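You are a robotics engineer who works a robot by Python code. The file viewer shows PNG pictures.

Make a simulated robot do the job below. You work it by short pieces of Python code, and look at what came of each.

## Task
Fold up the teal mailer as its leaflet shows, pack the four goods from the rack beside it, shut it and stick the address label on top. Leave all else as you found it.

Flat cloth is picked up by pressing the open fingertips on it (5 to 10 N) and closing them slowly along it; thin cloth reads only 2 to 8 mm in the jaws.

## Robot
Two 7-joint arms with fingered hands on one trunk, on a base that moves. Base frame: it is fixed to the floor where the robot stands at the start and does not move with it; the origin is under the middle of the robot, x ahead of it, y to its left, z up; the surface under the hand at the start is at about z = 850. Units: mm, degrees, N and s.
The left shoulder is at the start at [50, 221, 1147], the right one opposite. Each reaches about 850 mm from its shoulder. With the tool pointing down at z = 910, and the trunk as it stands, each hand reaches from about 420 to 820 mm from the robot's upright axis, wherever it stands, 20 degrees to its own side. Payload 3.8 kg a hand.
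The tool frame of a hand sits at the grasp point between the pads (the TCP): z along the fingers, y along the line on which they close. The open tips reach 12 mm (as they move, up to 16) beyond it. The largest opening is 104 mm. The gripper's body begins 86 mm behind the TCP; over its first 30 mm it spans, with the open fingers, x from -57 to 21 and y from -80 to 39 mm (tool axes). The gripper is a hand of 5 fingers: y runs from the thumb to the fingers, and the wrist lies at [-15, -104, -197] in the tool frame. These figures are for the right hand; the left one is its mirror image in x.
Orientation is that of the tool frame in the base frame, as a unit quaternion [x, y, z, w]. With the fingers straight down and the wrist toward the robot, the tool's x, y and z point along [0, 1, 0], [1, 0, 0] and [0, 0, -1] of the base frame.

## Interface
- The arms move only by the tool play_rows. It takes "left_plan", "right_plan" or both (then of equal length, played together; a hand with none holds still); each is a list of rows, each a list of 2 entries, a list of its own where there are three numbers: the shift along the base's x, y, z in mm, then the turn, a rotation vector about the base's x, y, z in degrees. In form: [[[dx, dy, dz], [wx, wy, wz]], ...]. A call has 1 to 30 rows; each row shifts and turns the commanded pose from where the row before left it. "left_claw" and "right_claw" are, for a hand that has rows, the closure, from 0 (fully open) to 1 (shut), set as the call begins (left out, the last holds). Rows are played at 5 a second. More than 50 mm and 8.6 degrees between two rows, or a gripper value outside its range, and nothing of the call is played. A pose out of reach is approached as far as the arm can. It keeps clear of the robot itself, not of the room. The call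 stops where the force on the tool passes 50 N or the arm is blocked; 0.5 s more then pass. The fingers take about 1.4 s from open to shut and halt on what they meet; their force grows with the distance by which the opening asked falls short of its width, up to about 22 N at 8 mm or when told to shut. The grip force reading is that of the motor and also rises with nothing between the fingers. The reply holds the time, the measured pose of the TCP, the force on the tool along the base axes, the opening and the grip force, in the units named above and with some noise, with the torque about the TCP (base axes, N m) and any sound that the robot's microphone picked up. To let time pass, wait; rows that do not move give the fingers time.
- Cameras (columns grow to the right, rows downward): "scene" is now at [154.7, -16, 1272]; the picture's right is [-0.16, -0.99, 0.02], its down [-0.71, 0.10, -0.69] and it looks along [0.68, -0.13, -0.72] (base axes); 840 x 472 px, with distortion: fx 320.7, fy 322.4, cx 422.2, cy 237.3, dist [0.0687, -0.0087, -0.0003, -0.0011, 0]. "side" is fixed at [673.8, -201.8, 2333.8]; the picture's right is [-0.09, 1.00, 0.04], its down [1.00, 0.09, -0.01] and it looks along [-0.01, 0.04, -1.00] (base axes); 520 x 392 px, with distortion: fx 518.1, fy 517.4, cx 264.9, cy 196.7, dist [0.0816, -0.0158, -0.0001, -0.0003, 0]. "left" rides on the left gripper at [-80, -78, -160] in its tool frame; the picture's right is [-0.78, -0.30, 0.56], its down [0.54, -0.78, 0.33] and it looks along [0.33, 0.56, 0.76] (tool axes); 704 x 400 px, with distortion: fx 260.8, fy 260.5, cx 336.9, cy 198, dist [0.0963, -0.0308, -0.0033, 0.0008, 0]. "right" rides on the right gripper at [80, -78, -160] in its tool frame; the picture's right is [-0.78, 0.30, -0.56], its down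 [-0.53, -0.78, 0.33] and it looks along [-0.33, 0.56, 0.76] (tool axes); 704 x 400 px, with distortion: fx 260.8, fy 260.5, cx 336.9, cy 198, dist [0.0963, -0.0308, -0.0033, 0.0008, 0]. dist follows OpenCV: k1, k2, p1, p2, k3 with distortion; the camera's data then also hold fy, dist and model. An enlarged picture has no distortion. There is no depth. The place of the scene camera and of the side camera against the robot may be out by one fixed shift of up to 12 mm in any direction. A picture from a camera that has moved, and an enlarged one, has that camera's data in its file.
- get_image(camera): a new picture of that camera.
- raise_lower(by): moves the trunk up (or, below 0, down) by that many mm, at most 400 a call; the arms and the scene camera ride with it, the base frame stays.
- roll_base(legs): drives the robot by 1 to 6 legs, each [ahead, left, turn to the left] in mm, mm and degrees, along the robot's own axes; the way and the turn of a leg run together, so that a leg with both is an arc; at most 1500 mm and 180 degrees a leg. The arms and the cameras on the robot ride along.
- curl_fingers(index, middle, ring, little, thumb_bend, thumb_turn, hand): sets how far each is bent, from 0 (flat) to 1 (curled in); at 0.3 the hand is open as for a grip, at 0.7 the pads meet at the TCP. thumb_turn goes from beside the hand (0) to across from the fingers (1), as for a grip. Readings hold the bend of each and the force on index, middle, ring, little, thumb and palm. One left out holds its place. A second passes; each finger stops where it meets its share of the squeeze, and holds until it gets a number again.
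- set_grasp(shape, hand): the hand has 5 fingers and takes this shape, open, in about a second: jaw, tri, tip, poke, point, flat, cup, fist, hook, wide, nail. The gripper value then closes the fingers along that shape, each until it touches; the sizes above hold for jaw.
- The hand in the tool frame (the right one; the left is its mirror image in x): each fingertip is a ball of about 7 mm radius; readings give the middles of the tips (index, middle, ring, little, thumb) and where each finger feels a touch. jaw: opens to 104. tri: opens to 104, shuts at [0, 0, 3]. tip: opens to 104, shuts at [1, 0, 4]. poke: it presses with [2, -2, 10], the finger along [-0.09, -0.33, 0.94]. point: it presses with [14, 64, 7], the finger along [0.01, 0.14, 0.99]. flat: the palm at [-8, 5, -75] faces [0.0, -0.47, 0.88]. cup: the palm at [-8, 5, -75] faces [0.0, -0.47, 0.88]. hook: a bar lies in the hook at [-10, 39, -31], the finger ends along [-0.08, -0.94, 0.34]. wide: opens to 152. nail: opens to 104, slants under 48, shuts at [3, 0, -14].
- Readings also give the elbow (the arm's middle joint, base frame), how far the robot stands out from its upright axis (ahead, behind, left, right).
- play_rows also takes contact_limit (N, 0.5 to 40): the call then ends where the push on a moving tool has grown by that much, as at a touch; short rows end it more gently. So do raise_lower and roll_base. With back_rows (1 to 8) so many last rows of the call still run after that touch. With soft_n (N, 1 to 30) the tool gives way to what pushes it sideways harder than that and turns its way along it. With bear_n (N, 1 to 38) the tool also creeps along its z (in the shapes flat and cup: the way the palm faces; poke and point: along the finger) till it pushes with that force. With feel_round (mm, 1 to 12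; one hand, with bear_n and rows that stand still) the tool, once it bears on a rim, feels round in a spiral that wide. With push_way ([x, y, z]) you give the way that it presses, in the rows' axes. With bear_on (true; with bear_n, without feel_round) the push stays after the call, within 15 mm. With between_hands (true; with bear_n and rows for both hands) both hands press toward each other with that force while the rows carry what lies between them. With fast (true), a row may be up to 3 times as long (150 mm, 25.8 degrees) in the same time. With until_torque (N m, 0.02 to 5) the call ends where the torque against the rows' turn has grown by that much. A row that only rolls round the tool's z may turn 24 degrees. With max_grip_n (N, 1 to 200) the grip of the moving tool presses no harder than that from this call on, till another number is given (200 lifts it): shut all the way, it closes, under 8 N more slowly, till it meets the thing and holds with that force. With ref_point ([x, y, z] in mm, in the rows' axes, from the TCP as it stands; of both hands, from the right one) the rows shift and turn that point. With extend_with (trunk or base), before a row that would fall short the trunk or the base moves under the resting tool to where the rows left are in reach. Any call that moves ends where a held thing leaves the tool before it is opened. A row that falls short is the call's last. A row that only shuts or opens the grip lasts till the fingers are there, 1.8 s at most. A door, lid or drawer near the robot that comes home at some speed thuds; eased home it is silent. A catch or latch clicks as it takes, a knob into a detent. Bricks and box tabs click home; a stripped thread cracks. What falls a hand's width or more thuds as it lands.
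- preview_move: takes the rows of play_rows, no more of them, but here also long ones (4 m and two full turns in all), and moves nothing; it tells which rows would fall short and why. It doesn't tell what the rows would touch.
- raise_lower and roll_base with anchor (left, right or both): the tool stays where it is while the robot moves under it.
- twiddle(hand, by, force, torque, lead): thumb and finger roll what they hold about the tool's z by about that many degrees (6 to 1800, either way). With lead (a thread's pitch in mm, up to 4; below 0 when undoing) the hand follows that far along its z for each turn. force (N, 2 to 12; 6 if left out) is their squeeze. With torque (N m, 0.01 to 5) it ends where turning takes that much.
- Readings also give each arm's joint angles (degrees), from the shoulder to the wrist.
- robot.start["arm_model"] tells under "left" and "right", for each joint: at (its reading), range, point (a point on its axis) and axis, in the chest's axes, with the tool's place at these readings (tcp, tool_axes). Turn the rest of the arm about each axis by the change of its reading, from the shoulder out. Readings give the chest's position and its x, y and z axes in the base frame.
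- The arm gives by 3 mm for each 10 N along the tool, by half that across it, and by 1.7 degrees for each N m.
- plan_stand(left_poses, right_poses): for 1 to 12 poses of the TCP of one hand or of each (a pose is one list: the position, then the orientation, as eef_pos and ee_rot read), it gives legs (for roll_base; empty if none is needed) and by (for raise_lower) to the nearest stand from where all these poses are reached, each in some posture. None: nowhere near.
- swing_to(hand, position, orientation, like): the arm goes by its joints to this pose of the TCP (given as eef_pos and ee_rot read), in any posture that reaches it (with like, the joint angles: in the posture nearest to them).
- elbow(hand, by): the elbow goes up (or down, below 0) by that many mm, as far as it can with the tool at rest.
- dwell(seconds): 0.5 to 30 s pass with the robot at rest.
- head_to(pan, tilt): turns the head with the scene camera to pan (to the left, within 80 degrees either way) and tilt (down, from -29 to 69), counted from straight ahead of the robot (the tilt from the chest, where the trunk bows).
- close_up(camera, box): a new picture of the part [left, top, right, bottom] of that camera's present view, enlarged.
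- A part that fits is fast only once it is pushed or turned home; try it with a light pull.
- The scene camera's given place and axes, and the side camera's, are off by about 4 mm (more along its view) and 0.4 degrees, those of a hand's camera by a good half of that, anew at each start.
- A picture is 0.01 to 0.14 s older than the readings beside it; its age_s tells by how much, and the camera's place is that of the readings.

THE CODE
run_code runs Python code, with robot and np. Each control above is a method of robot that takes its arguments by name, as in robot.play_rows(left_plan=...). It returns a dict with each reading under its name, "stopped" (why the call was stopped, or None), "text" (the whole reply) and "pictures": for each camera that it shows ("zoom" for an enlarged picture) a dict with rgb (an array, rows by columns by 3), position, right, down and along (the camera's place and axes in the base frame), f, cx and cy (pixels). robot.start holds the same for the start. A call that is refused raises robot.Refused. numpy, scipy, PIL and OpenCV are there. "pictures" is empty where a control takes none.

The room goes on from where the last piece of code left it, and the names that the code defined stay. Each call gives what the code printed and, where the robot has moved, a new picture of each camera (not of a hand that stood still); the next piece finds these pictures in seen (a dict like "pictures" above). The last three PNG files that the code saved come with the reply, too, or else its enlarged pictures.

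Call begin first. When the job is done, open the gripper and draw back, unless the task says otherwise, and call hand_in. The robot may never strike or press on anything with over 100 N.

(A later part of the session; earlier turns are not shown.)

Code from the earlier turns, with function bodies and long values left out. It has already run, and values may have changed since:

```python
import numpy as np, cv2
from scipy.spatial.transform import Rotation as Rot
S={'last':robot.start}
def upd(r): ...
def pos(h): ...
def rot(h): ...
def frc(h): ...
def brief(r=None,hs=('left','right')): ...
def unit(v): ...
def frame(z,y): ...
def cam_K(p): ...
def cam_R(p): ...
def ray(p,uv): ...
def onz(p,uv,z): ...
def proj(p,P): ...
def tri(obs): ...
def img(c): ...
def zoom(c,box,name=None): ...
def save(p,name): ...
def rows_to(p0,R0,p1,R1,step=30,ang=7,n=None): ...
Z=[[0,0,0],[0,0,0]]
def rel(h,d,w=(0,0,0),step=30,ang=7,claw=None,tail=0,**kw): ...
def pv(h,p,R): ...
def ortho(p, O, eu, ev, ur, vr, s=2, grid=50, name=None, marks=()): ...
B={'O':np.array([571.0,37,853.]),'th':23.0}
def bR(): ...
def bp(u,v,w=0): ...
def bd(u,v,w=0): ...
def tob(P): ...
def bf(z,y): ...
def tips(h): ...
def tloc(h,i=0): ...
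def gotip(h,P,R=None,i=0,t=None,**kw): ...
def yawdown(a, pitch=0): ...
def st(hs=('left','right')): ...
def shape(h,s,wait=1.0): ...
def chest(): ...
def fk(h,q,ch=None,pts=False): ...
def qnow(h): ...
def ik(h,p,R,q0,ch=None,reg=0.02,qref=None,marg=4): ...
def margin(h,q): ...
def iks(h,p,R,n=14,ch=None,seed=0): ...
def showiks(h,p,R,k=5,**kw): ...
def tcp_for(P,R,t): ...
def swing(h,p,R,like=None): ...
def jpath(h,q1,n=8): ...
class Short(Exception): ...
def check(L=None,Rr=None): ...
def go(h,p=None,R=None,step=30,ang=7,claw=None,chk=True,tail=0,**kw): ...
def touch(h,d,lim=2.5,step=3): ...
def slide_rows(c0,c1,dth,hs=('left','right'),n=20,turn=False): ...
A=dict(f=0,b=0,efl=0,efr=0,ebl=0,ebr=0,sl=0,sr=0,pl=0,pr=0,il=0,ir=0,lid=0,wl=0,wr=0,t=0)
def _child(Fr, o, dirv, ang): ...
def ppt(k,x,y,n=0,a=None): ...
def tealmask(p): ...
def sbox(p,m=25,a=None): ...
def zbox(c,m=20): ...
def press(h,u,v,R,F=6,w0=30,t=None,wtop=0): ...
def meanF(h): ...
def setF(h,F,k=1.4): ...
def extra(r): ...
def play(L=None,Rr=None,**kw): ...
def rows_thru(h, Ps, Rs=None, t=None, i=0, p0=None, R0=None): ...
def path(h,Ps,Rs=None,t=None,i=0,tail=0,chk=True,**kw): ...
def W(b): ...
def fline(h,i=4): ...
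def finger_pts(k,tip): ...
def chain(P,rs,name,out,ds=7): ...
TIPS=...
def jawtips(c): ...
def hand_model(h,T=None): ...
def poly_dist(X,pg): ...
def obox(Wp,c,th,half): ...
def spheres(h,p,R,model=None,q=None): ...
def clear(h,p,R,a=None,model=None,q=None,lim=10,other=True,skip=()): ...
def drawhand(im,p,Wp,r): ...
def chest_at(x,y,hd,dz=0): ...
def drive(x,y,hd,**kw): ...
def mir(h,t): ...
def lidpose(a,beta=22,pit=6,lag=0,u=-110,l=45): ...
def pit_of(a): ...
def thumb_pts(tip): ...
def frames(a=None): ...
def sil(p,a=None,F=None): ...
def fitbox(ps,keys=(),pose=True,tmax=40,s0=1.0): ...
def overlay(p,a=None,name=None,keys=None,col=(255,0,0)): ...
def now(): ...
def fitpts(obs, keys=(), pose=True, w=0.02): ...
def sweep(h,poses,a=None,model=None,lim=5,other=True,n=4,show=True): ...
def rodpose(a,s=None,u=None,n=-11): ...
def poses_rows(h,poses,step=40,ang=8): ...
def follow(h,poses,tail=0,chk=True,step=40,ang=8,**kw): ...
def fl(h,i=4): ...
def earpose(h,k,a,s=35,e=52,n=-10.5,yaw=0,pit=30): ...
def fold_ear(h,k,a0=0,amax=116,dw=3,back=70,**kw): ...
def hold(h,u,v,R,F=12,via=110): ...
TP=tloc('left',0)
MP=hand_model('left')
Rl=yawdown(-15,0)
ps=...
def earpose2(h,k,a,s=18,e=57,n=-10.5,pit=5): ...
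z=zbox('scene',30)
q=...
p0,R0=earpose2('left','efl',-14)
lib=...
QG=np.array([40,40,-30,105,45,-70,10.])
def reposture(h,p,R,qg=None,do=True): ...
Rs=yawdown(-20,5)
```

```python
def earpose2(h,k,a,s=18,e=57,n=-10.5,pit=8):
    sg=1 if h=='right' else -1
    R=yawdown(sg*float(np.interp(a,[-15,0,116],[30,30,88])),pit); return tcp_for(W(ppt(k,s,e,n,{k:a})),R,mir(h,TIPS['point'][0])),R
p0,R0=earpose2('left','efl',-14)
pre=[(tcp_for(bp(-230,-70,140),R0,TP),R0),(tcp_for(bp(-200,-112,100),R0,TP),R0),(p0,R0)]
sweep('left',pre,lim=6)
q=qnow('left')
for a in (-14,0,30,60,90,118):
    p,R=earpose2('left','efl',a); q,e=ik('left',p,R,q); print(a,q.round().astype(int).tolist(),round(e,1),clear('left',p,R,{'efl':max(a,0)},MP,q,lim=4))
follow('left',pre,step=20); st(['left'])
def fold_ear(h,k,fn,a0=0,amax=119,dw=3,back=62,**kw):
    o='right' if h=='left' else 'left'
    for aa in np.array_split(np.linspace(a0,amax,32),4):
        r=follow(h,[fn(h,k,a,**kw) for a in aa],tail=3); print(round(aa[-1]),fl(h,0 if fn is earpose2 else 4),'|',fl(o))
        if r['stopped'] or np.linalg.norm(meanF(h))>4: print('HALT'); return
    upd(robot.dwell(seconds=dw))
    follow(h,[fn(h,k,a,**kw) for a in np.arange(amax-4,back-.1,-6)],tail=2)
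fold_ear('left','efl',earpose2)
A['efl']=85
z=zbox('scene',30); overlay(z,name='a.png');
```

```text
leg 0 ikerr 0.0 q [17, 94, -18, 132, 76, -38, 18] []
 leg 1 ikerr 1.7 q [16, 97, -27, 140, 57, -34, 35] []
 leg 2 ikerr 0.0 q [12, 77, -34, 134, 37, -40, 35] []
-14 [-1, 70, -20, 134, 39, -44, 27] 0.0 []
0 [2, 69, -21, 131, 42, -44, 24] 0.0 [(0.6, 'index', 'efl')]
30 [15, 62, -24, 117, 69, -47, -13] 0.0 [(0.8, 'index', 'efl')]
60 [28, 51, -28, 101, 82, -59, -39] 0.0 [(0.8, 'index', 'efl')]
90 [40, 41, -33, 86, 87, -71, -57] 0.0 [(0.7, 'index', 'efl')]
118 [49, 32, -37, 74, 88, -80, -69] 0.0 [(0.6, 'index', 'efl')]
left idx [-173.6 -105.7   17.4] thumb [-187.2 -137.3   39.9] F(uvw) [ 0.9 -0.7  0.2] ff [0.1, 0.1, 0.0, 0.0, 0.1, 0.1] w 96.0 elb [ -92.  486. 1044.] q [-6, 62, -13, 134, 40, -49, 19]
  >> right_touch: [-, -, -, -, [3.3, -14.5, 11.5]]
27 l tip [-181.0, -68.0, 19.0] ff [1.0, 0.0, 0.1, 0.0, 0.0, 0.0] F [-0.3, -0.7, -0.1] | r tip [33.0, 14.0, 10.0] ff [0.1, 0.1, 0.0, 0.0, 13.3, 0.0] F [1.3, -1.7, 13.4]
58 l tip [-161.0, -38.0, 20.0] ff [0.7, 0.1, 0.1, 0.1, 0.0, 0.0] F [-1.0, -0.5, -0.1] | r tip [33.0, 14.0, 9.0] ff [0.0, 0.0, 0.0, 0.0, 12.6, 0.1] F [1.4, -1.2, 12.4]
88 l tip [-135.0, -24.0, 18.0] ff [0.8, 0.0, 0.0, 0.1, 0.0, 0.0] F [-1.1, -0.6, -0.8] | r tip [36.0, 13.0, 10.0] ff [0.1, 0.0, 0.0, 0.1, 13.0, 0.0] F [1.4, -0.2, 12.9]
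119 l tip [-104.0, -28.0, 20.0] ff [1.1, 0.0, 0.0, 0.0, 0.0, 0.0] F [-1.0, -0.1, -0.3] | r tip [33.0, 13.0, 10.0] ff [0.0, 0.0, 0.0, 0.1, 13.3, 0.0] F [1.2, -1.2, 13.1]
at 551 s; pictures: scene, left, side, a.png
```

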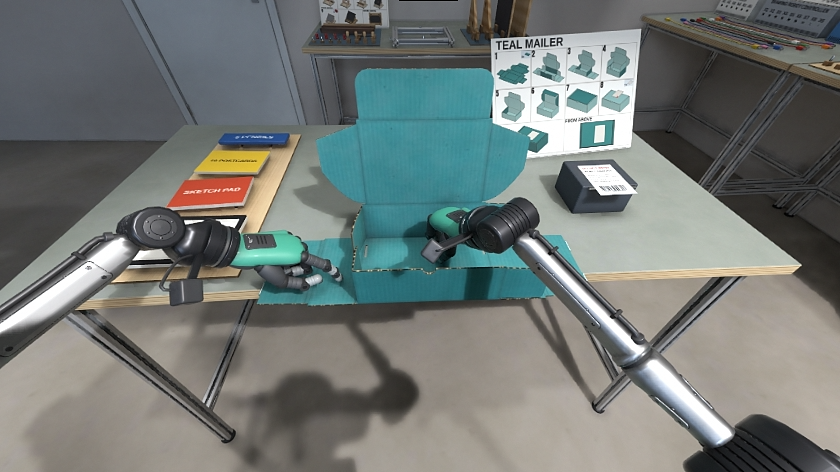

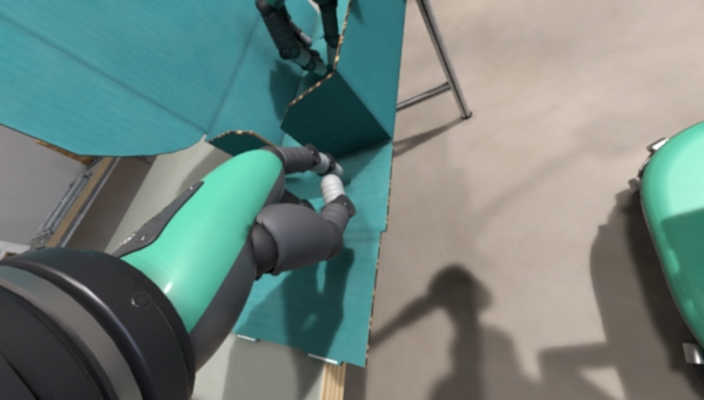

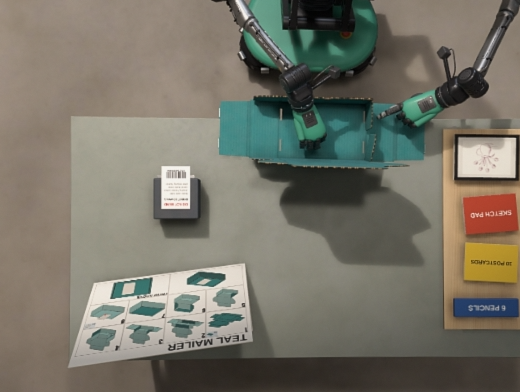

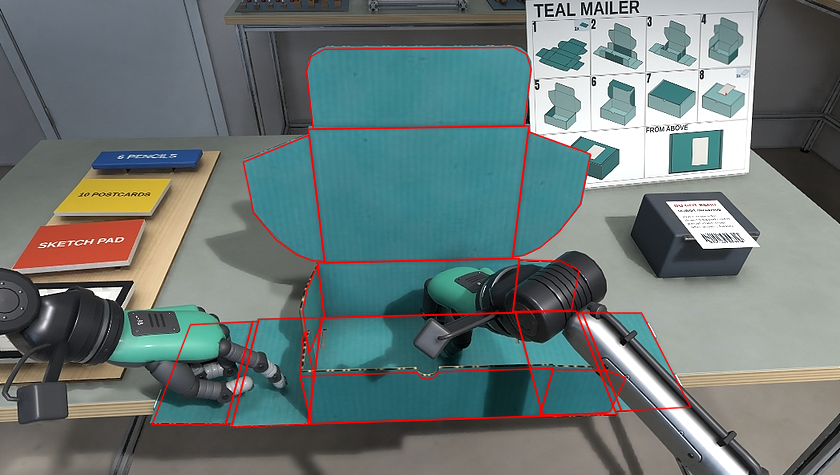

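```python
rel('left',bd(-30,0,130),step=20)
rel('right',[0,0,110],step=20)
go('right',tcp_for(bp(230,-40,150),yawdown(35,8),[0,0,0]),yawdown(35,8))
upd(robot.set_grasp(hand='right',shape='point')); upd(robot.set_grasp(hand='left',shape='jaw')); play([Z]*10,None,left_claw=0.95); upd(robot.dwell(seconds=2))
print(S['last']['left_fingertips'],S['last']['right_fingertips'])
z=zbox('scene',30); z2=zbox('side',30); fitbox([z,z2],['lid'])
hold('left',-20,12,yawdown(-25,10))
TPr=tloc('right',0)
p0,R0=earpose2('right','efr',-14)
pre=[(tcp_for(bp(230,-70,140),R0,TPr),R0),(tcp_for(bp(200,-112,100),R0,TPr),R0),(p0,R0)]
sweep('right',pre,lim=6)
z=zbox('scene',30); overlay(z,name='a.png');
```

```text
[[-6.3, 9.3, 3.0], [11.3, 9.6, 3.6], [27.0, 9.9, -0.6], [42.9, 11.2, -12.3], [0.1, -10.1, 3.4]] [[13.6, 63.0, 0.4], [-9.9, -6.7, -57.3], [-25.3, -9.6, -63.6], [-37.4, -10.2, -66.7], [17.9, 31.0, -26.3]]
fit [450.2  11.  853. ] 3.6 {'lid': 2.7} 29145 0s
 leg 0 ikerr 0.0 q [42, 55, -23, 103, 91, -76, -35] []
 leg 1 ikerr 0.0 q [53, 18, -46, 99, 27, -75, 28] []
 leg 2 ikerr 0.0 q [45, 19, -50, 95, 22, -64, 28] []
stopped: stopped in row 8 (left hand): the force on the tool changed by as much as was asked; the comman
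l tip [-18.0, 13.0, 10.0] ff [0.0, 0.0, 0.0, 0.0, 10.4, 0.0] F [-1.8, -1.9, 10.3]
 leg 0 ikerr 0.0 q [2, 46, 19, 126, 67, -80, -11] []
 leg 1 ikerr 0.0 q [-11, 39, 22, 136, 61, -76, -12] []
 leg 2 ikerr 0.0 q [-15, 34, 11, 130, 50, -65, -16] []
at 575 s; pictures: scene, right, left, side, a.png
```

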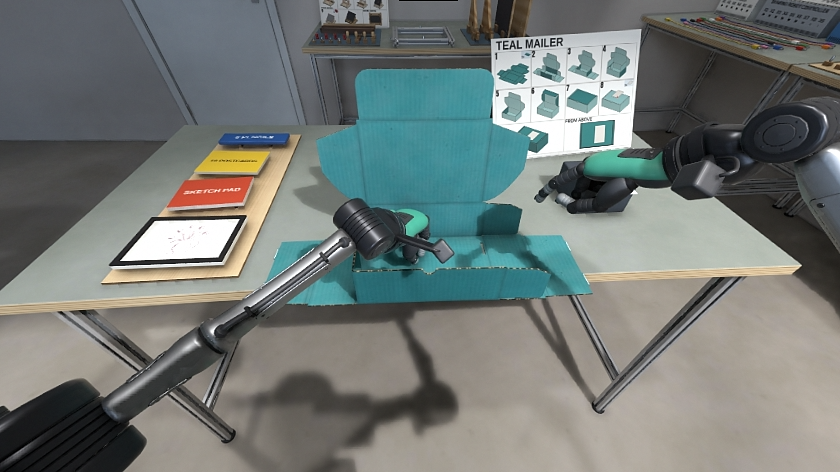

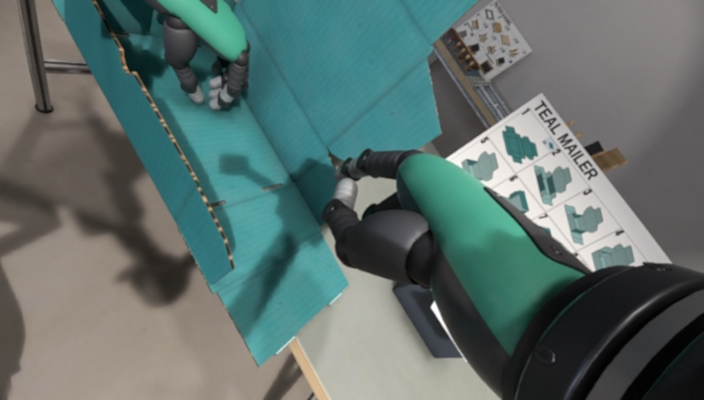

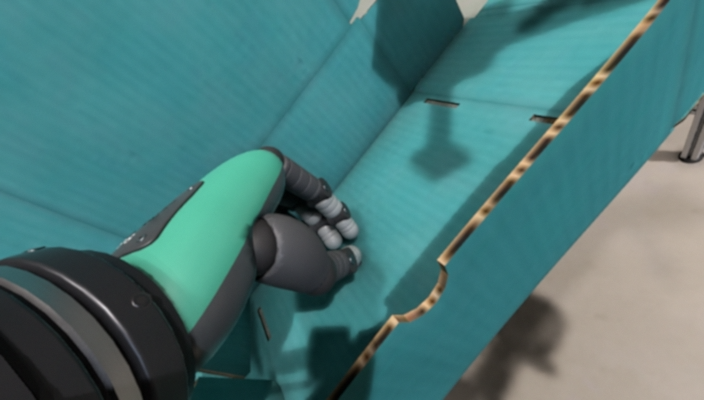

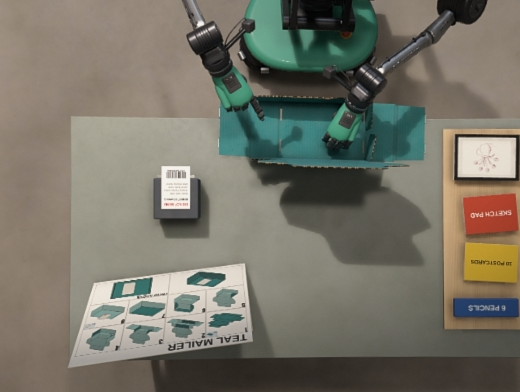

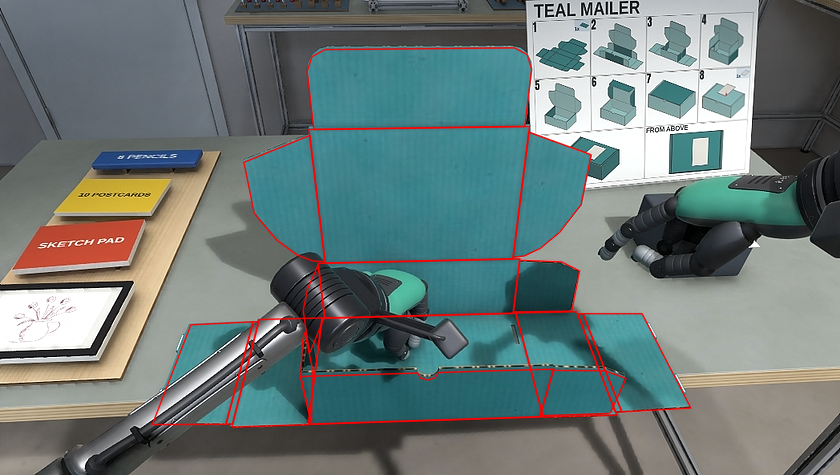

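```python
follow('right',pre,step=20); st(['right'])
fold_ear('right','efr',earpose2)
A['efr']=85
rel('right',bd(40,0,100),step=20)
z=zbox('scene',30); overlay(z,name='a.png');
upd(robot.curl_fingers(hand='right',index=0,middle=0,ring=0,little=0,thumb_bend=0,thumb_turn=0)) if False else None
st()
```

```text
right idx [ 175.9 -105.7   19.1] thumb [ 189.8 -138.7   41. ] F(uvw) [-1.5  1.   0.6] ff [0.0, 0.0, 0.0, 0.0, 0.1, 0.0] w 0.2 elb [ -96. -395.  963.] q [-16, 37, 11, 131, 51, -64, -14]
  >> left_touch: [-, -, -, -, [-3.3, -13.9, 11.8]]
27 r tip [178.0, -65.0, 17.0] ff [1.3, 0.0, 0.1, 0.1, 0.1, 0.1] F [0.4, -1.0, -0.2] | l tip [-20.0, 13.0, 10.0] ff [0.1, 0.0, 0.0, 0.1, 9.4, 0.1] F [-2.2, -0.7, 10.5]
58 r tip [164.0, -40.0, 20.0] ff [0.9, 0.0, 0.0, 0.0, 0.0, 0.0] F [0.7, -0.7, -0.2] | l tip [-20.0, 14.0, 10.0] ff [0.0, 0.0, 0.1, 0.0, 10.5, 0.0] F [-2.1, -0.6, 10.3]
88 r tip [132.0, -26.0, 18.0] ff [1.0, 0.0, 0.0, 0.0, 0.1, 0.0] F [1.2, -0.3, -0.5] | l tip [-20.0, 14.0, 10.0] ff [0.0, 0.0, 0.0, 0.1, 10.6, 0.0] F [-2.0, -0.5, 10.9]
119 r tip [104.0, -28.0, 18.0] ff [1.1, 0.0, 0.0, 0.1, 0.0, 0.0] F [0.8, 0.6, -0.2] | l tip [-20.0, 14.0, 10.0] ff [0.1, 0.0, 0.0, 0.1, 10.6, 0.0] F [-2.0, -0.9, 10.6]
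left idx [-5.5 29.3 13.2] thumb [-19.5  14.3  10. ] F(uvw) [-1.  -0.8 10.9] ff [0.0, 0.0, 0.0, 0.0, 10.4, 0.0] w 6.0 elb [117. 318. 988.] q [46, 20, -52, 93, 21, -61, 30]
right idx [192.8 -35.  120. ] thumb [222.9 -53.9 141.9] F(uvw) [-0.1  0.3  0.3] ff [0.0, 0.0, 0.1, 0.0, 0.0, 0.0] w 96.0 elb [  78. -410. 1021.] q [32, 46, -5, 95, 85, -87, -48]
  >> left_touch: [-, -, -, -, [-3.2, -14.1, 12.6]]
at 596 s; pictures: scene, right, side, a.png
```

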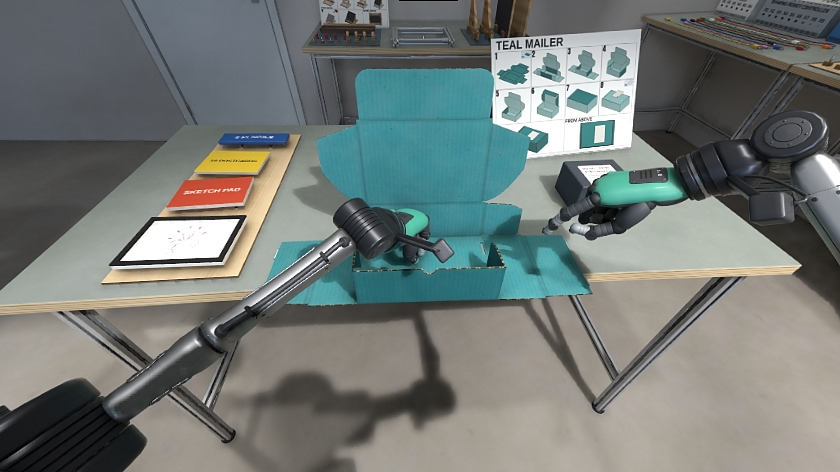

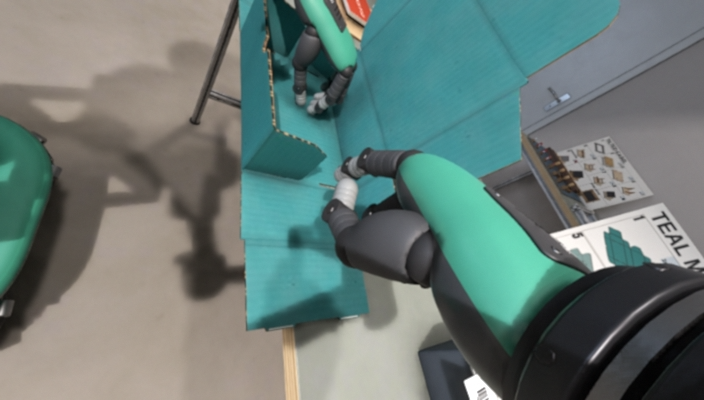

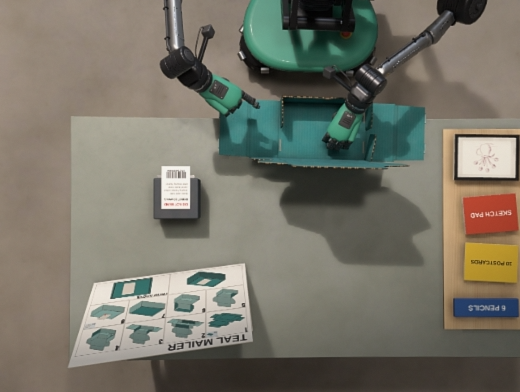

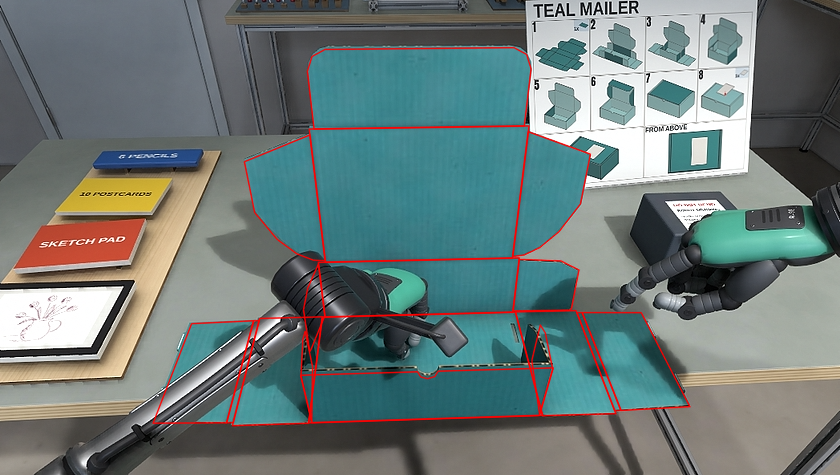

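```python
A['efr']=92
go('right',tcp_for(bp(215,0,150),yawdown(10,30),TIPS['rod'][4]),yawdown(10,30))
upd(robot.curl_fingers(hand='right',index=0,middle=0,ring=0,little=0,thumb_bend=0,thumb_turn=0)); upd(robot.dwell(seconds=6))
print(S['last']['right_fingertips'])
r=upd(robot.roll_base(legs=[[70,-20,0]],anchor='left')); print(r['robot x, y, heading'],r['stopped']); print(fl('left'))
MRr=hand_model('right'); TRr=tloc('right',4)
kw=dict(s=30,e=52,yaw=10,pit=29)
p0,R0=earpose('right','ebr',-16,**kw)
pre=[(tcp_for(bp(210,118,130),R0,TRr),R0),(tcp_for(bp(200,118,95),R0,TRr),R0),(tcp_for(bp(172,115,80),R0,TRr),R0),(p0,R0)]
sweep('right',pre,lim=12)
q=qnow('right')
for a in (-14,0,30,60,90,118):
    p,R=earpose('right','ebr',a,**kw); q,e=ik('right',p,R,q); print(a,q.round().astype(int).tolist(),round(e,1),clear('right',p,R,{'ebr':max(a,0)},MRr,q,lim=10))
```

```text
[[10.4, 86.2, -14.9], [-10.9, 56.7, -4.4], [-29.9, 47.9, -9.8], [-63.7, 29.6, -28.6], [68.2, -73.8, -29.0]]
[-30.5, -9.7, 3.0] None
l tip [-19.0, 13.0, 9.0] ff [0.0, 0.0, 0.1, 0.1, 11.3, 0.1] F [-2.2, -0.2, 11.2]
 leg 0 ikerr 0.0 q [38, 24, -7, 86, 34, -51, -6] []
 leg 1 ikerr 0.0 q [36, 23, -7, 84, 32, -46, -7] []
 leg 2 ikerr 0.0 q [34, 20, -9, 86, 27, -45, -4] []
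 leg 3 ikerr 0.0 q [32, 21, -12, 69, 39, -27, -16] [(-23.4, 'thumb', 'table'), (9.5, 'little', 'table'), (10.2, 'ring', 'table'), (11.2, 'middle', 'table')]
-14 [31, 19, -8, 70, 38, -29, -19] 0.0 [(-23.1, 'thumb', 'table'), (9.8, 'little', 'table')]
0 [28, 20, -7, 74, 38, -30, -18] 0.0 [(-22.6, 'thumb', 'table')]
30 [22, 20, -5, 82, 35, -32, -15] 0.0 [(-22.8, 'thumb', 'table')]
60 [17, 18, -3, 89, 31, -35, -12] 0.0 [(-22.1, 'thumb', 'table'), (0.9, 'thumb', 'ir'), (2.4, 'thumb', 'pr'), (4.2, 'thumb', 'sr')]
90 [15, 15, -3, 94, 25, -36, -10] 0.0 [(-22.1, 'thumb', 'table'), (-7.6, 'thumb', 'ir'), (-6.7, 'thumb', 'pr'), (-4.8, 'thumb', 'sr')]
118 [15, 11, -4, 94, 20, -37, -9] 0.0 [(-21.9, 'thumb', 'table'), (-7.9, 'thumb', 'sr'), (-1.7, 'camera', 'efr'), (5.0, 'thumb', 'pr')]
at 608 s; pictures: scene, right, side
```

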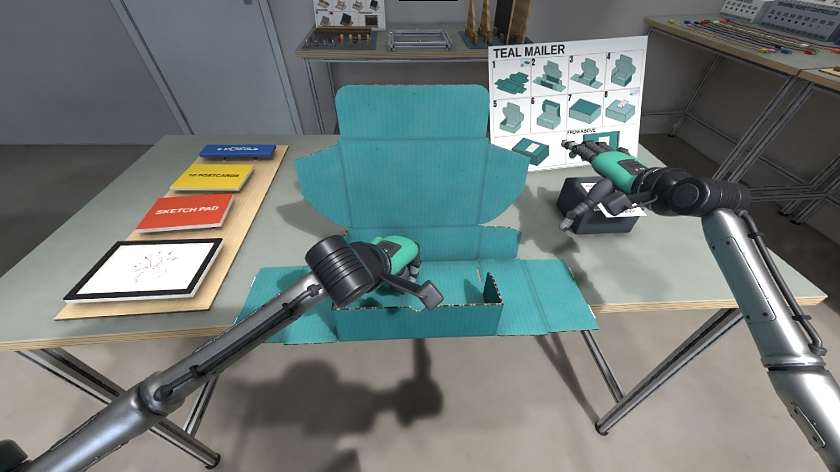

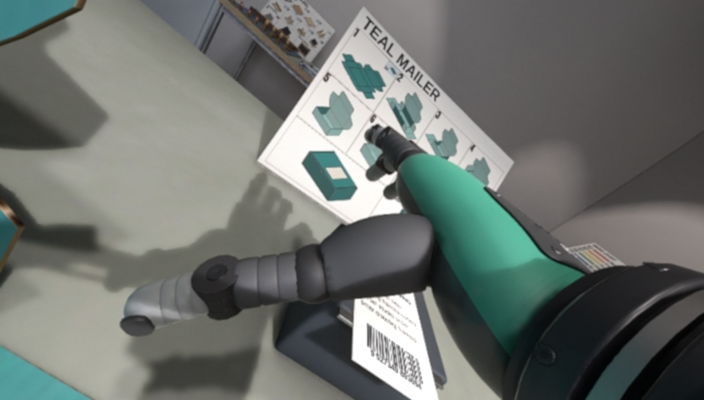

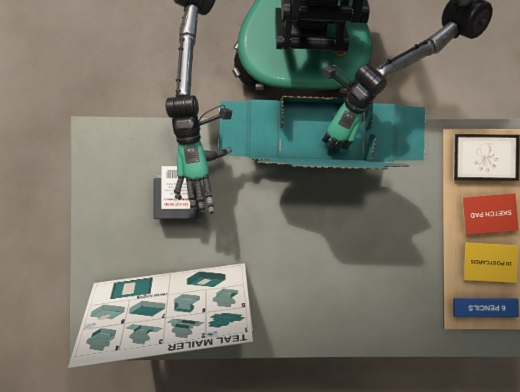

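```python
lib=r'''
def curl(h,n=6,**kw):
    names=['index','middle','ring','little','thumb_bend','thumb_turn']; prev=None
    for i in range(n):
        r=upd(robot.curl_fingers(hand=h,**kw)); r=upd(robot.dwell(seconds=1.0)); T=np.array(r[h+'_fingertips'])
        if prev is not None and np.abs(T-prev).max()<2.5: break
        prev=T
    print(h,'bend',r[h+'_bend'],'tips',r[h+'_fingertips'])
'''
open('lib20.py','w').write(lib); exec(lib)
curl('right',index=0,middle=0,ring=0,little=0,thumb_bend=0,thumb_turn=0)
MRr=hand_model('right'); TRr=tloc('right',4)
kw=dict(s=34,e=52,yaw=8,pit=28)
p0,R0=earpose('right','ebr',-16,**kw)
pre=[(tcp_for(bp(210,118,130),R0,TRr),R0),(tcp_for(bp(200,118,95),R0,TRr),R0),(tcp_for(bp(172,115,80),R0,TRr),R0),(p0,R0)]
sweep('right',pre,lim=12)
q=qnow('right')
for a in (-14,0,30,60,90,115):
    p,R=earpose('right','ebr',a,**kw); q,e=ik('right',p,R,q); print(a,q.round().astype(int).tolist(),round(e,1),clear('right',p,R,{'ebr':max(a,0)},MRr,q,lim=10))
```

```text
right bend [0.0, 0.0, 0.01, 0.0, 0.04, 0.0] tips [[11.4, 96.0, -24.6], [-11.1, 106.2, -19.6], [-32.2, 97.3, -23.8], [-52.9, 75.6, -35.4], [106.9, -45.1, -89.1]]
 leg 0 ikerr 0.0 q [35, 25, -5, 79, 36, -44, -11] []
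 leg 1 ikerr 0.0 q [34, 23, -6, 77, 35, -39, -12] []
 leg 2 ikerr 0.0 q [32, 20, -7, 78, 30, -38, -9] []
 leg 3 ikerr 0.0 q [30, 19, -9, 72, 33, -30, -13] [(11.5, 'thumb', 'ebr')]
-14 [30, 18, -7, 72, 33, -31, -15] 0.0 []
0 [27, 19, -6, 76, 32, -32, -14] 0.0 [(1.0, 'thumb', 'ebr')]
30 [21, 19, -4, 84, 30, -35, -12] 0.0 [(0.8, 'thumb', 'ebr')]
60 [17, 17, -2, 91, 26, -37, -9] 0.0 [(0.4, 'thumb', 'ebr')]
90 [14, 14, -3, 96, 21, -39, -7] 0.0 [(-0.0, 'thumb', 'ebr')]
115 [14, 11, -4, 96, 17, -39, -5] 0.0 [(-0.4, 'thumb', 'ebr'), (2.2, 'camera', 'efr')]
at 618 s; pictures: scene, side
```

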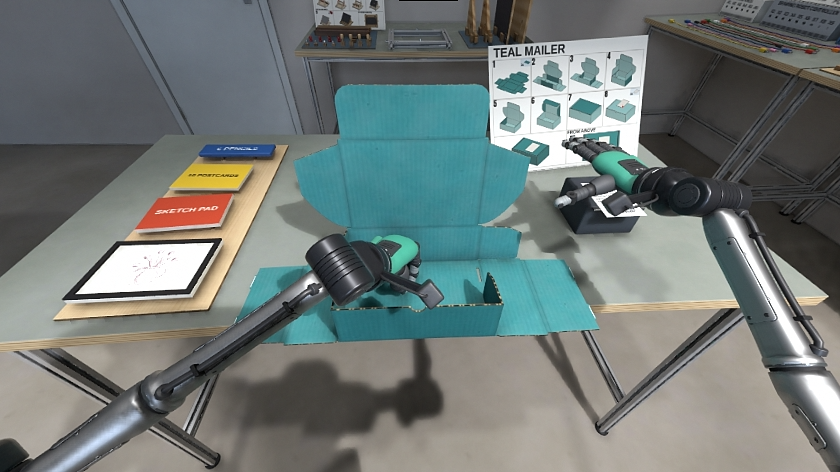

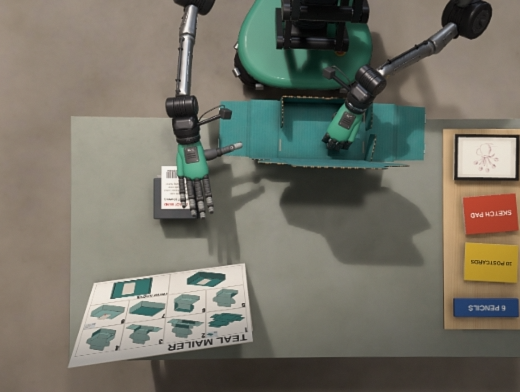

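```python
follow('right',pre,step=12); st(['right'])
fold_ear('right','ebr',earpose,amax=117,back=56,**kw)
A['ebr']=85
upd(robot.head_to(pan=0,tilt=48))
z=zbox('scene',30); z2=zbox('side',30); fitbox([z,z2],['b']); overlay(z,name='a.png');
z2=zoom('side',[260,85,400,180]); save(np.hstack([z2['rgb'],overlay(z2)]),'b.png')
```

```text
right idx [243.  280.5  39.2] thumb [170.2 113.8  28.8] F(uvw) [-0.7 -0.8  0.8] ff [0.1, 0.0, 0.0, 0.0, 0.1, 0.0] w 167.1 elb [ 168. -310.  950.] q [30, 19, -9, 71, 33, -30, -13]
  >> left_touch: [-, -, -, -, [-3.8, -13.7, 11.7]]
26 r tip [173.0, 72.0, 37.0] ff [0.0, 0.1, 0.0, 0.0, 1.6, 0.1] F [1.2, 1.0, -0.3] | l tip [-18.0, 12.0, 10.0] ff [0.0, 0.1, 0.0, 0.0, 3.3, 0.1] F [-0.3, -1.1, 3.2]
57 r tip [158.0, 50.0, 40.0] ff [0.0, 0.1, 0.0, 0.0, 0.9, 0.0] F [0.0, 1.1, -0.0] | l tip [-18.0, 12.0, 9.0] ff [0.0, 0.0, 0.1, 0.1, 3.1, 0.0] F [0.1, -0.9, 3.0]
87 r tip [136.0, 36.0, 43.0] ff [0.0, 0.1, 0.0, 0.0, 2.1, 0.0] F [2.1, 1.2, -0.7] | l tip [-18.0, 12.0, 10.0] ff [0.0, 0.5, 0.1, 0.0, 3.2, 0.0] F [-1.3, -1.0, 3.4]
117 r tip [108.0, 37.0, 43.0] ff [0.0, 0.0, 0.1, 0.0, 1.3, 0.0] F [0.3, 0.4, 0.1] | l tip [-16.0, 13.0, 10.0] ff [0.0, 0.6, 0.0, 0.0, 2.9, 0.0] F [-0.2, -0.1, 1.9]
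fit [430.8  52.2 853. ] -16.0 {'b': 85.5} 30028 0s
at 638 s; pictures: scene, right, side, a.png, b.png
```

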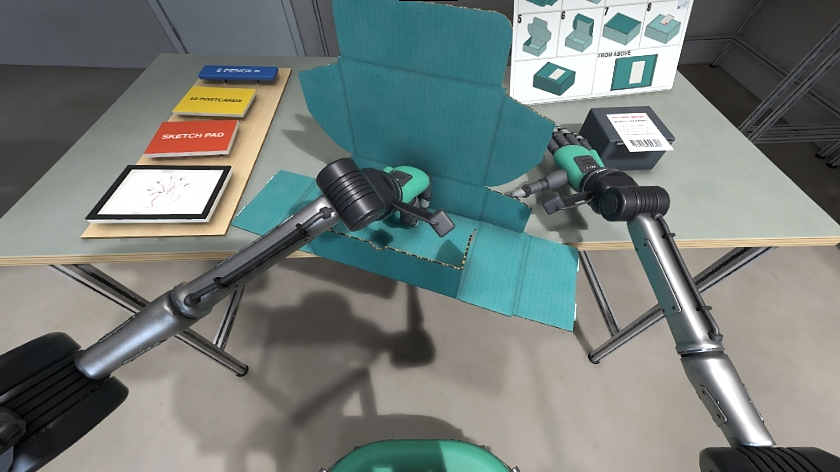

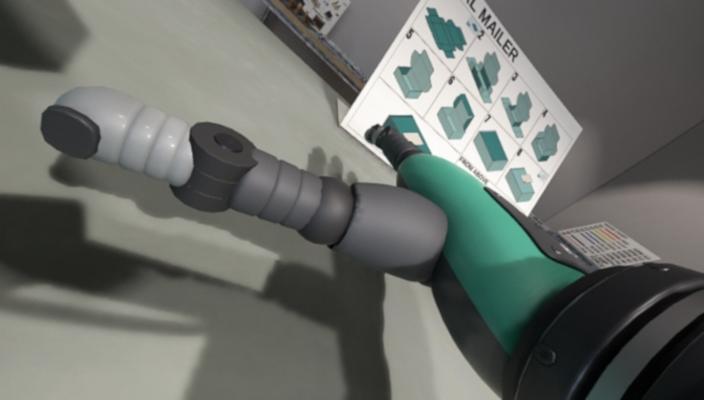

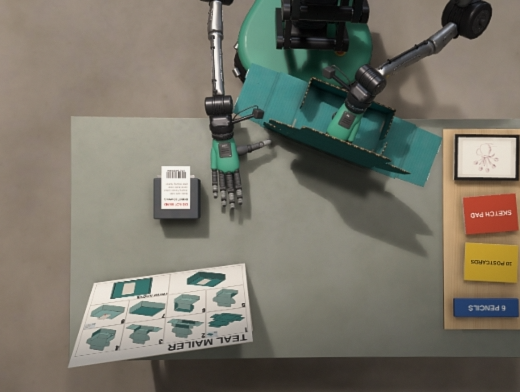

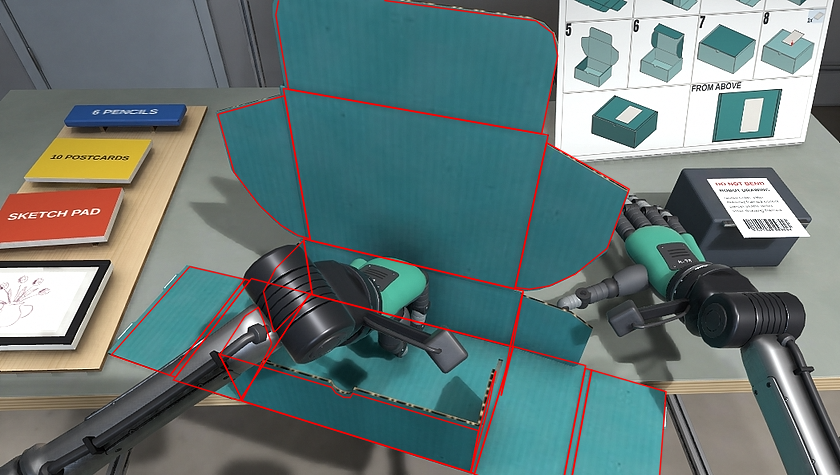

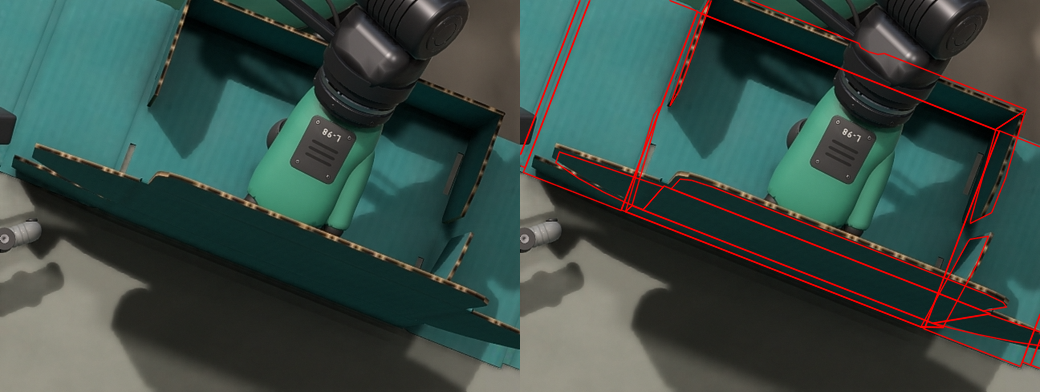

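```python
A.update(ebr=3,b=85)
sweep('right',[(pos('right')+[0,-35,20],rot('right')),(pos('right')+[0,-45,150],rot('right'))],lim=12)
sweep('left',[(pos('left')+[-8,0,15],rot('left')),(pos('left')+[-25,0,125],rot('left'))],lim=3)
print(tob(tips('left')).round())
```

```text
leg 0 ikerr 0.0 q [17, 25, -3, 93, 32, -38, -7] [(8.6, 'little', 'dispenser')]
 leg 1 ikerr 0.0 q [25, 30, 1, 103, 34, -56, -1] []
 leg 0 ikerr 0.0 q [38, 28, -51, 114, 18, -70, 36] []
 leg 1 ikerr 0.0 q [47, 26, -46, 122, 27, -87, 36] []
[[ 22.  54.  12.]
 [  5.  57.  13.]
 [-11.  58.  17.]
 [-27.  58.  29.]
 [ 14.  36.   9.]]
at 638 s; pictures: none, as the robot has not moved
```

```python
follow('right',[(pos('right')+[-5,-22,25],rot('right')),(pos('right')+[-10,-30,90],rot('right')),(pos('right')+[-30,-70,160],rot('right'))],step=15)
follow('left',[(pos('left')+[-6,0,12],rot('left')),(pos('left')+[-25,0,125],rot('left'))],step=10)
z=zbox('scene',30); z2=zbox('side',30); fitbox([z,z2],['b'])
go('left',pos('left')+[-30,120,20],yawdown(-5,20))
upd(robot.set_grasp(hand='right',shape='point')); upd(robot.set_grasp(hand='left',shape='point'))
drive(-170,20,0)
upd(robot.head_to(pan=0,tilt=36)); upd(robot.dwell(seconds=3))
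z=zbox('scene',30); z2=zbox('side',30); fitbox([z,z2],['b']); overlay(z,name='a.png'); st()
```

```text
fit [431.   52.9 853. ] -16.3 {'b': 85.8} 19737 1s
base [-174.1, 20.8, 0.5] None 
fit [431.1  54.7 853. ] -16.2 {'b': 86.1} 22027 1s
left idx [ -31.8 -114.4  178.2] thumb [ -32.1 -153.9  193.8] F(uvw) [ 1.5 -0.7 -0.3] ff [0.0, 0.1, 0.0, 0.1, 0.0, 0.0] w 0.0 elb [ -52.  477. 1036.] q [26, 55, -24, 139, 38, -65, 33]
right idx [310.7 137.9 172.1] thumb [323.7  97.7 178.8] F(uvw) [ 0.1 -0.2  0.1] ff [0.0, 0.0, 0.1, 0.0, 0.0, 0.1] w 0.1 elb [ -45. -359.  957.] q [19, 32, 6, 109, 38, -58, -2]
  >> left_mean force: [-0.07, -0.02, 0.05] / right_mean force: [0.11, 0.05, -0.01]
at 655 s; pictures: scene, right, left, side, a.png
```

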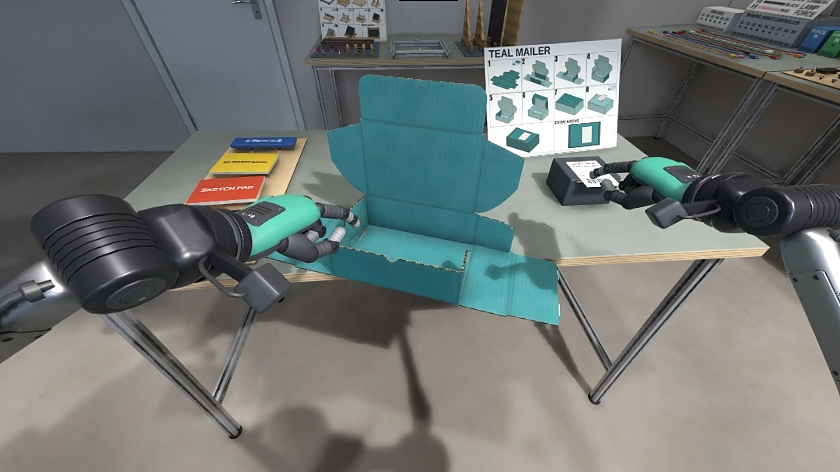

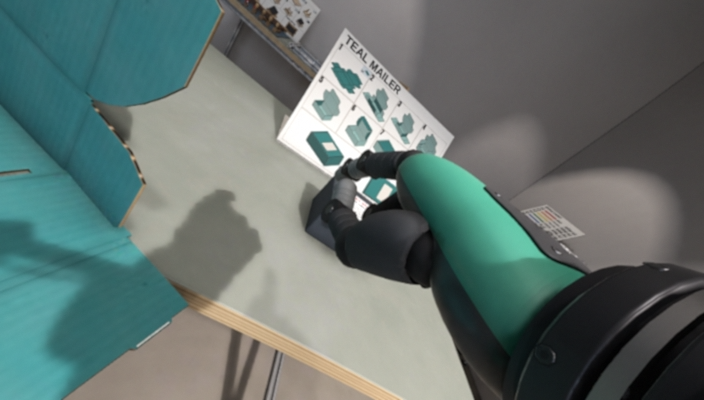

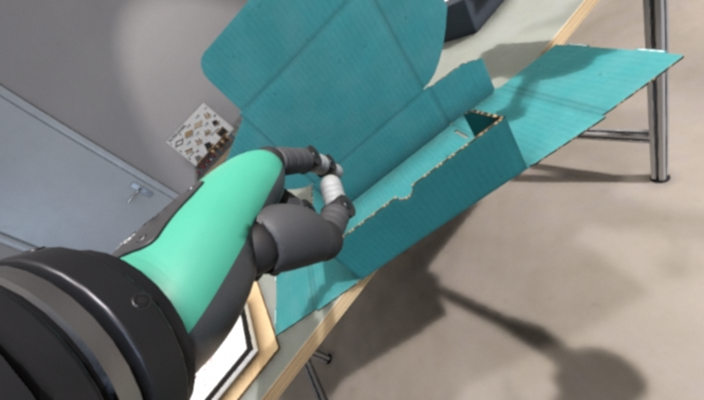

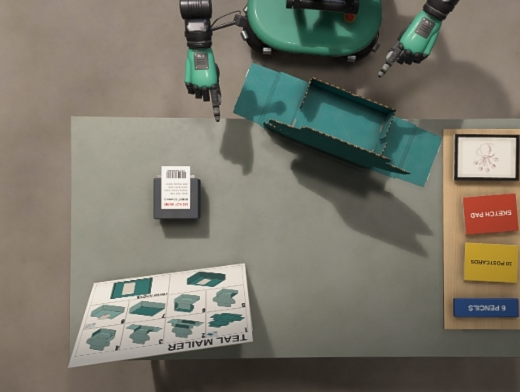

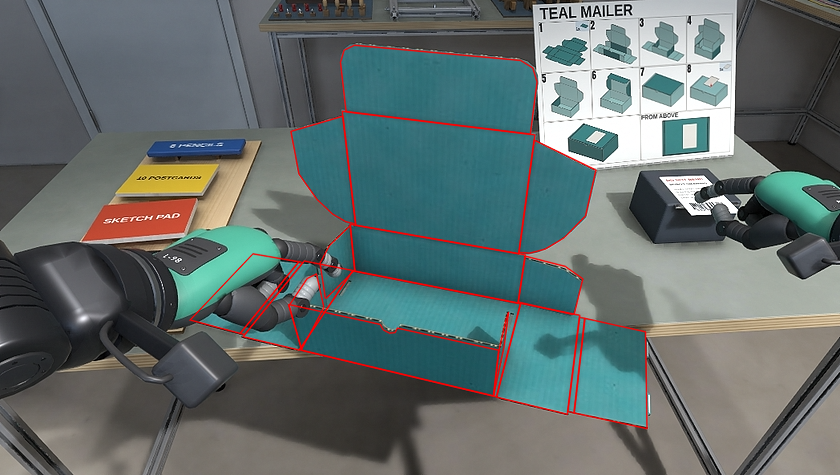

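```python
TPl=tloc('left',0);TPr=tloc('right',0)
def pushposes(gap=0,w=22):
    Rl=yawdown(-14,22);Rr=yawdown(14,22)
    return (tcp_for(bp(-100,-93-gap,w),Rl,TPl),Rl),(tcp_for(bp(100,-93-gap,w),Rr,TPr),Rr)
(pl,Rl),(pr,Rr)=pushposes(18)
sweep('left',[(pl+[0,0,90],Rl),(pl,Rl)],lim=8); sweep('right',[(pr+[0,-60,120],Rr),(pr+[0,0,60],Rr),(pr,Rr)],lim=8)
print(clear('left',pl,Rl,other=spheres('right',pr,Rr),lim=20))
```

```text
leg 0 ikerr 0.0 q [11, 69, -18, 127, 52, -35, 17] []
 leg 1 ikerr 0.0 q [6, 61, -25, 118, 43, -26, 12] []
 leg 0 ikerr 22.7 q [6, 7, -33, 140, -29, -90, 27] []
 leg 1 ikerr 13.0 q [-3, 7, -40, 134, -37, -76, 36] []
 leg 2 ikerr 0.0 q [-7, 11, -39, 127, -39, -67, 44] []
[(18.6, 'index', 'f')]
at 655 s; pictures: none, as the robot has not moved
```

```python
drive(-245,10,0)
def pushposes(gap=0,w=22):
    th=B['th']; Rl=yawdown(-12-th*0.5,22);Rr=yawdown(18-th*0.7,22)
    return (tcp_for(bp(-100,-93-gap,w),Rl,TPl),Rl),(tcp_for(bp(100,-93-gap,w),Rr,TPr),Rr)
(pl,Rl),(pr,Rr)=pushposes(18)
L=[(pl+[0,0,90],Rl),(pl,Rl)]; Rp=[(pr+[10,-40,80],Rr),(pr,Rr)]
sweep('left',L,lim=8); sweep('right',Rp,lim=8)
follow('left',L,step=25); follow('right',Rp,step=25); st()
z=zbox('scene',30); z2=zbox('side',30); fitbox([z,z2],['b']); overlay(z,name='a.png')
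B0=(B['O'].copy(),B['th']); B1=(np.array([466,25,853.]),4.7)
PL=[];PR=[]
for g in (12,6,0):
    a,b=pushposes(g); PL.append(a);PR.append(b)
for s in np.linspace(0,1,25)[1:]:
    B['O']=B0[0]+(B1[0]-B0[0])*s; B['th']=B0[1]+(B1[1]-B0[1])*s
    a,b=pushposes(0); PL.append(a);PR.append(b)
rl=poses_rows('left',PL); rr=poses_rows('right',PR); print(len(rl),len(rr)); check(rl,rr)
```

```text
base [-242.7, 9.4, 0.1] None 
 leg 0 ikerr 0.0 q [24, 55, -25, 118, 38, -47, 23] []
 leg 1 ikerr 0.0 q [17, 50, -28, 110, 30, -36, 22] []
 leg 0 ikerr 0.0 q [9, 14, -21, 128, 1, -69, 16] []
 leg 1 ikerr 0.0 q [2, 10, -27, 120, -11, -56, 21] [(3.2, 'index', 'f'), (5.9, 'index', 'efr')]
left idx [ -98.1 -110.5   23.8] thumb [ -95.7 -150.4   38.2] F(uvw) [-0.4  0.3 -0.3] ff [0.1, 0.1, 0.1, 0.0, 0.1, 0.0] w 0.0 elb [-143.  445. 1000.] q [17, 49, -28, 110, 30, -36, 21]
right idx [  99.8 -113.6   20.5] thumb [ 115.6 -151.4   31.8] F(uvw) [ 0.  -1.6 -1. ] ff [0.0, 0.0, 0.1, 0.0, 0.0, 0.1] w 0.1 elb [-187. -260.  904.] q [4, 13, -29, 120, -11, -56, 25]
fit [430.9  54.1 853. ] -16.2 {'b': 85.9} 16120 0s
27 27
at 662 s; pictures: scene, right, left, side, a.png
```

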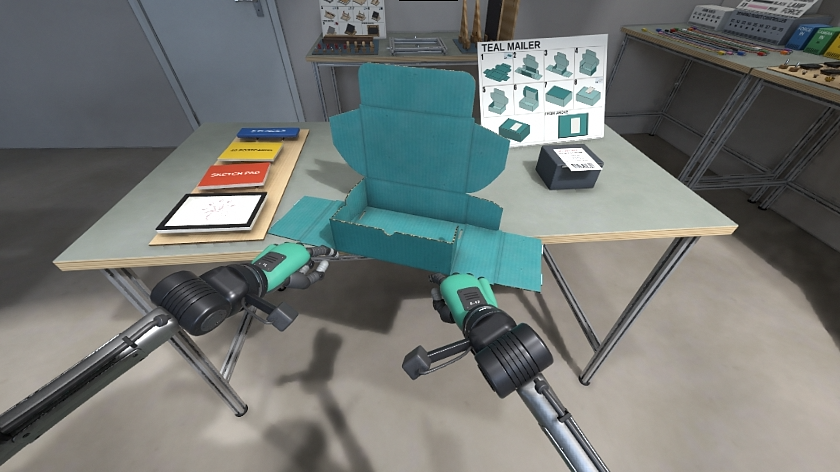

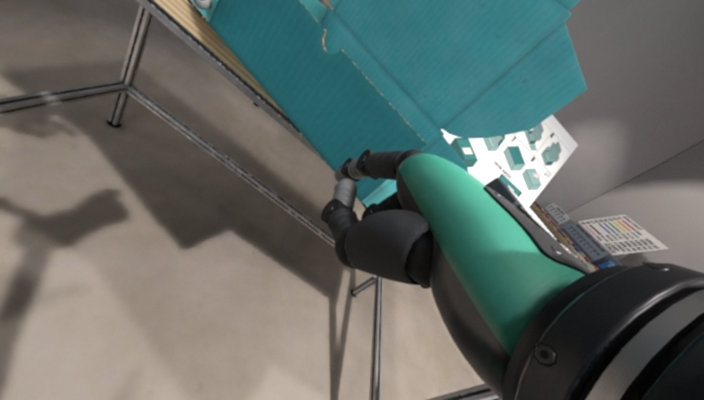

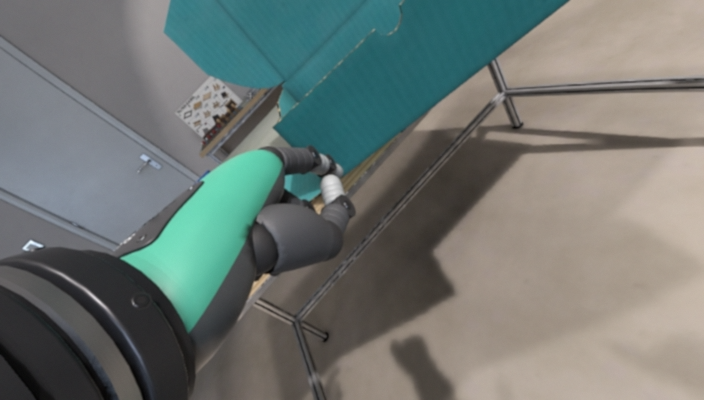

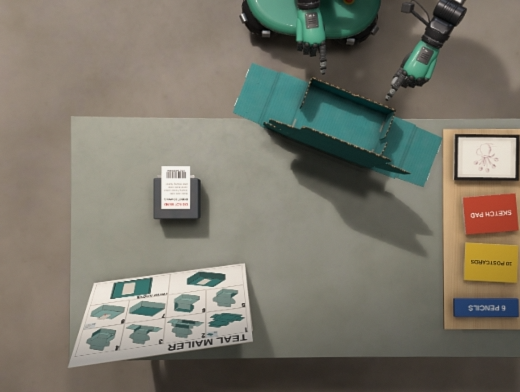

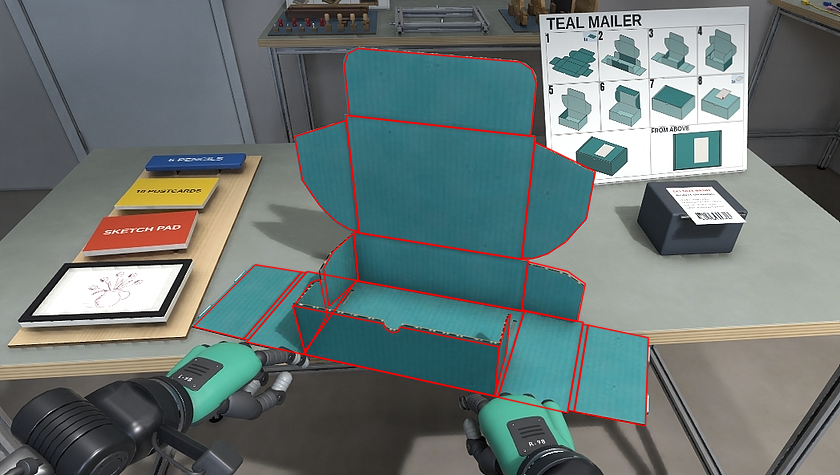

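```python
r=play(rl[:14],rr[:14],contact_limit=5); print(fl('left',0),fl('right',0))
if not r['stopped']:
    r=play(rl[14:],rr[14:],contact_limit=5); print(fl('left',0),fl('right',0))
z=zbox('scene',30); z2=zbox('side',30); fitbox([z,z2],['b']); overlay(z,name='a.png');
```

```text
l tip [-134.0, -90.0, 22.0] ff [0.0, 0.0, 0.1, 0.0, 0.0, 0.0] F [0.2, -0.0, -0.6] r tip [62.0, -127.0, 22.0] ff [0.2, 0.0, 0.0, 0.1, 0.0, 0.1] F [-0.1, -0.4, 0.5]
l tip [-101.0, -94.0, 23.0] ff [0.0, 0.1, 0.1, 0.1, 0.1, 0.0] F [0.4, 0.6, -0.5] r tip [100.0, -93.0, 22.0] ff [0.2, 0.0, 0.0, 0.1, 0.0, 0.0] F [0.5, -0.4, 0.4]
fit [469.   37.1 853. ] -1.5 {'b': 84.8} 16403 1s
at 669 s; pictures: scene, right, left, side, a.png
```

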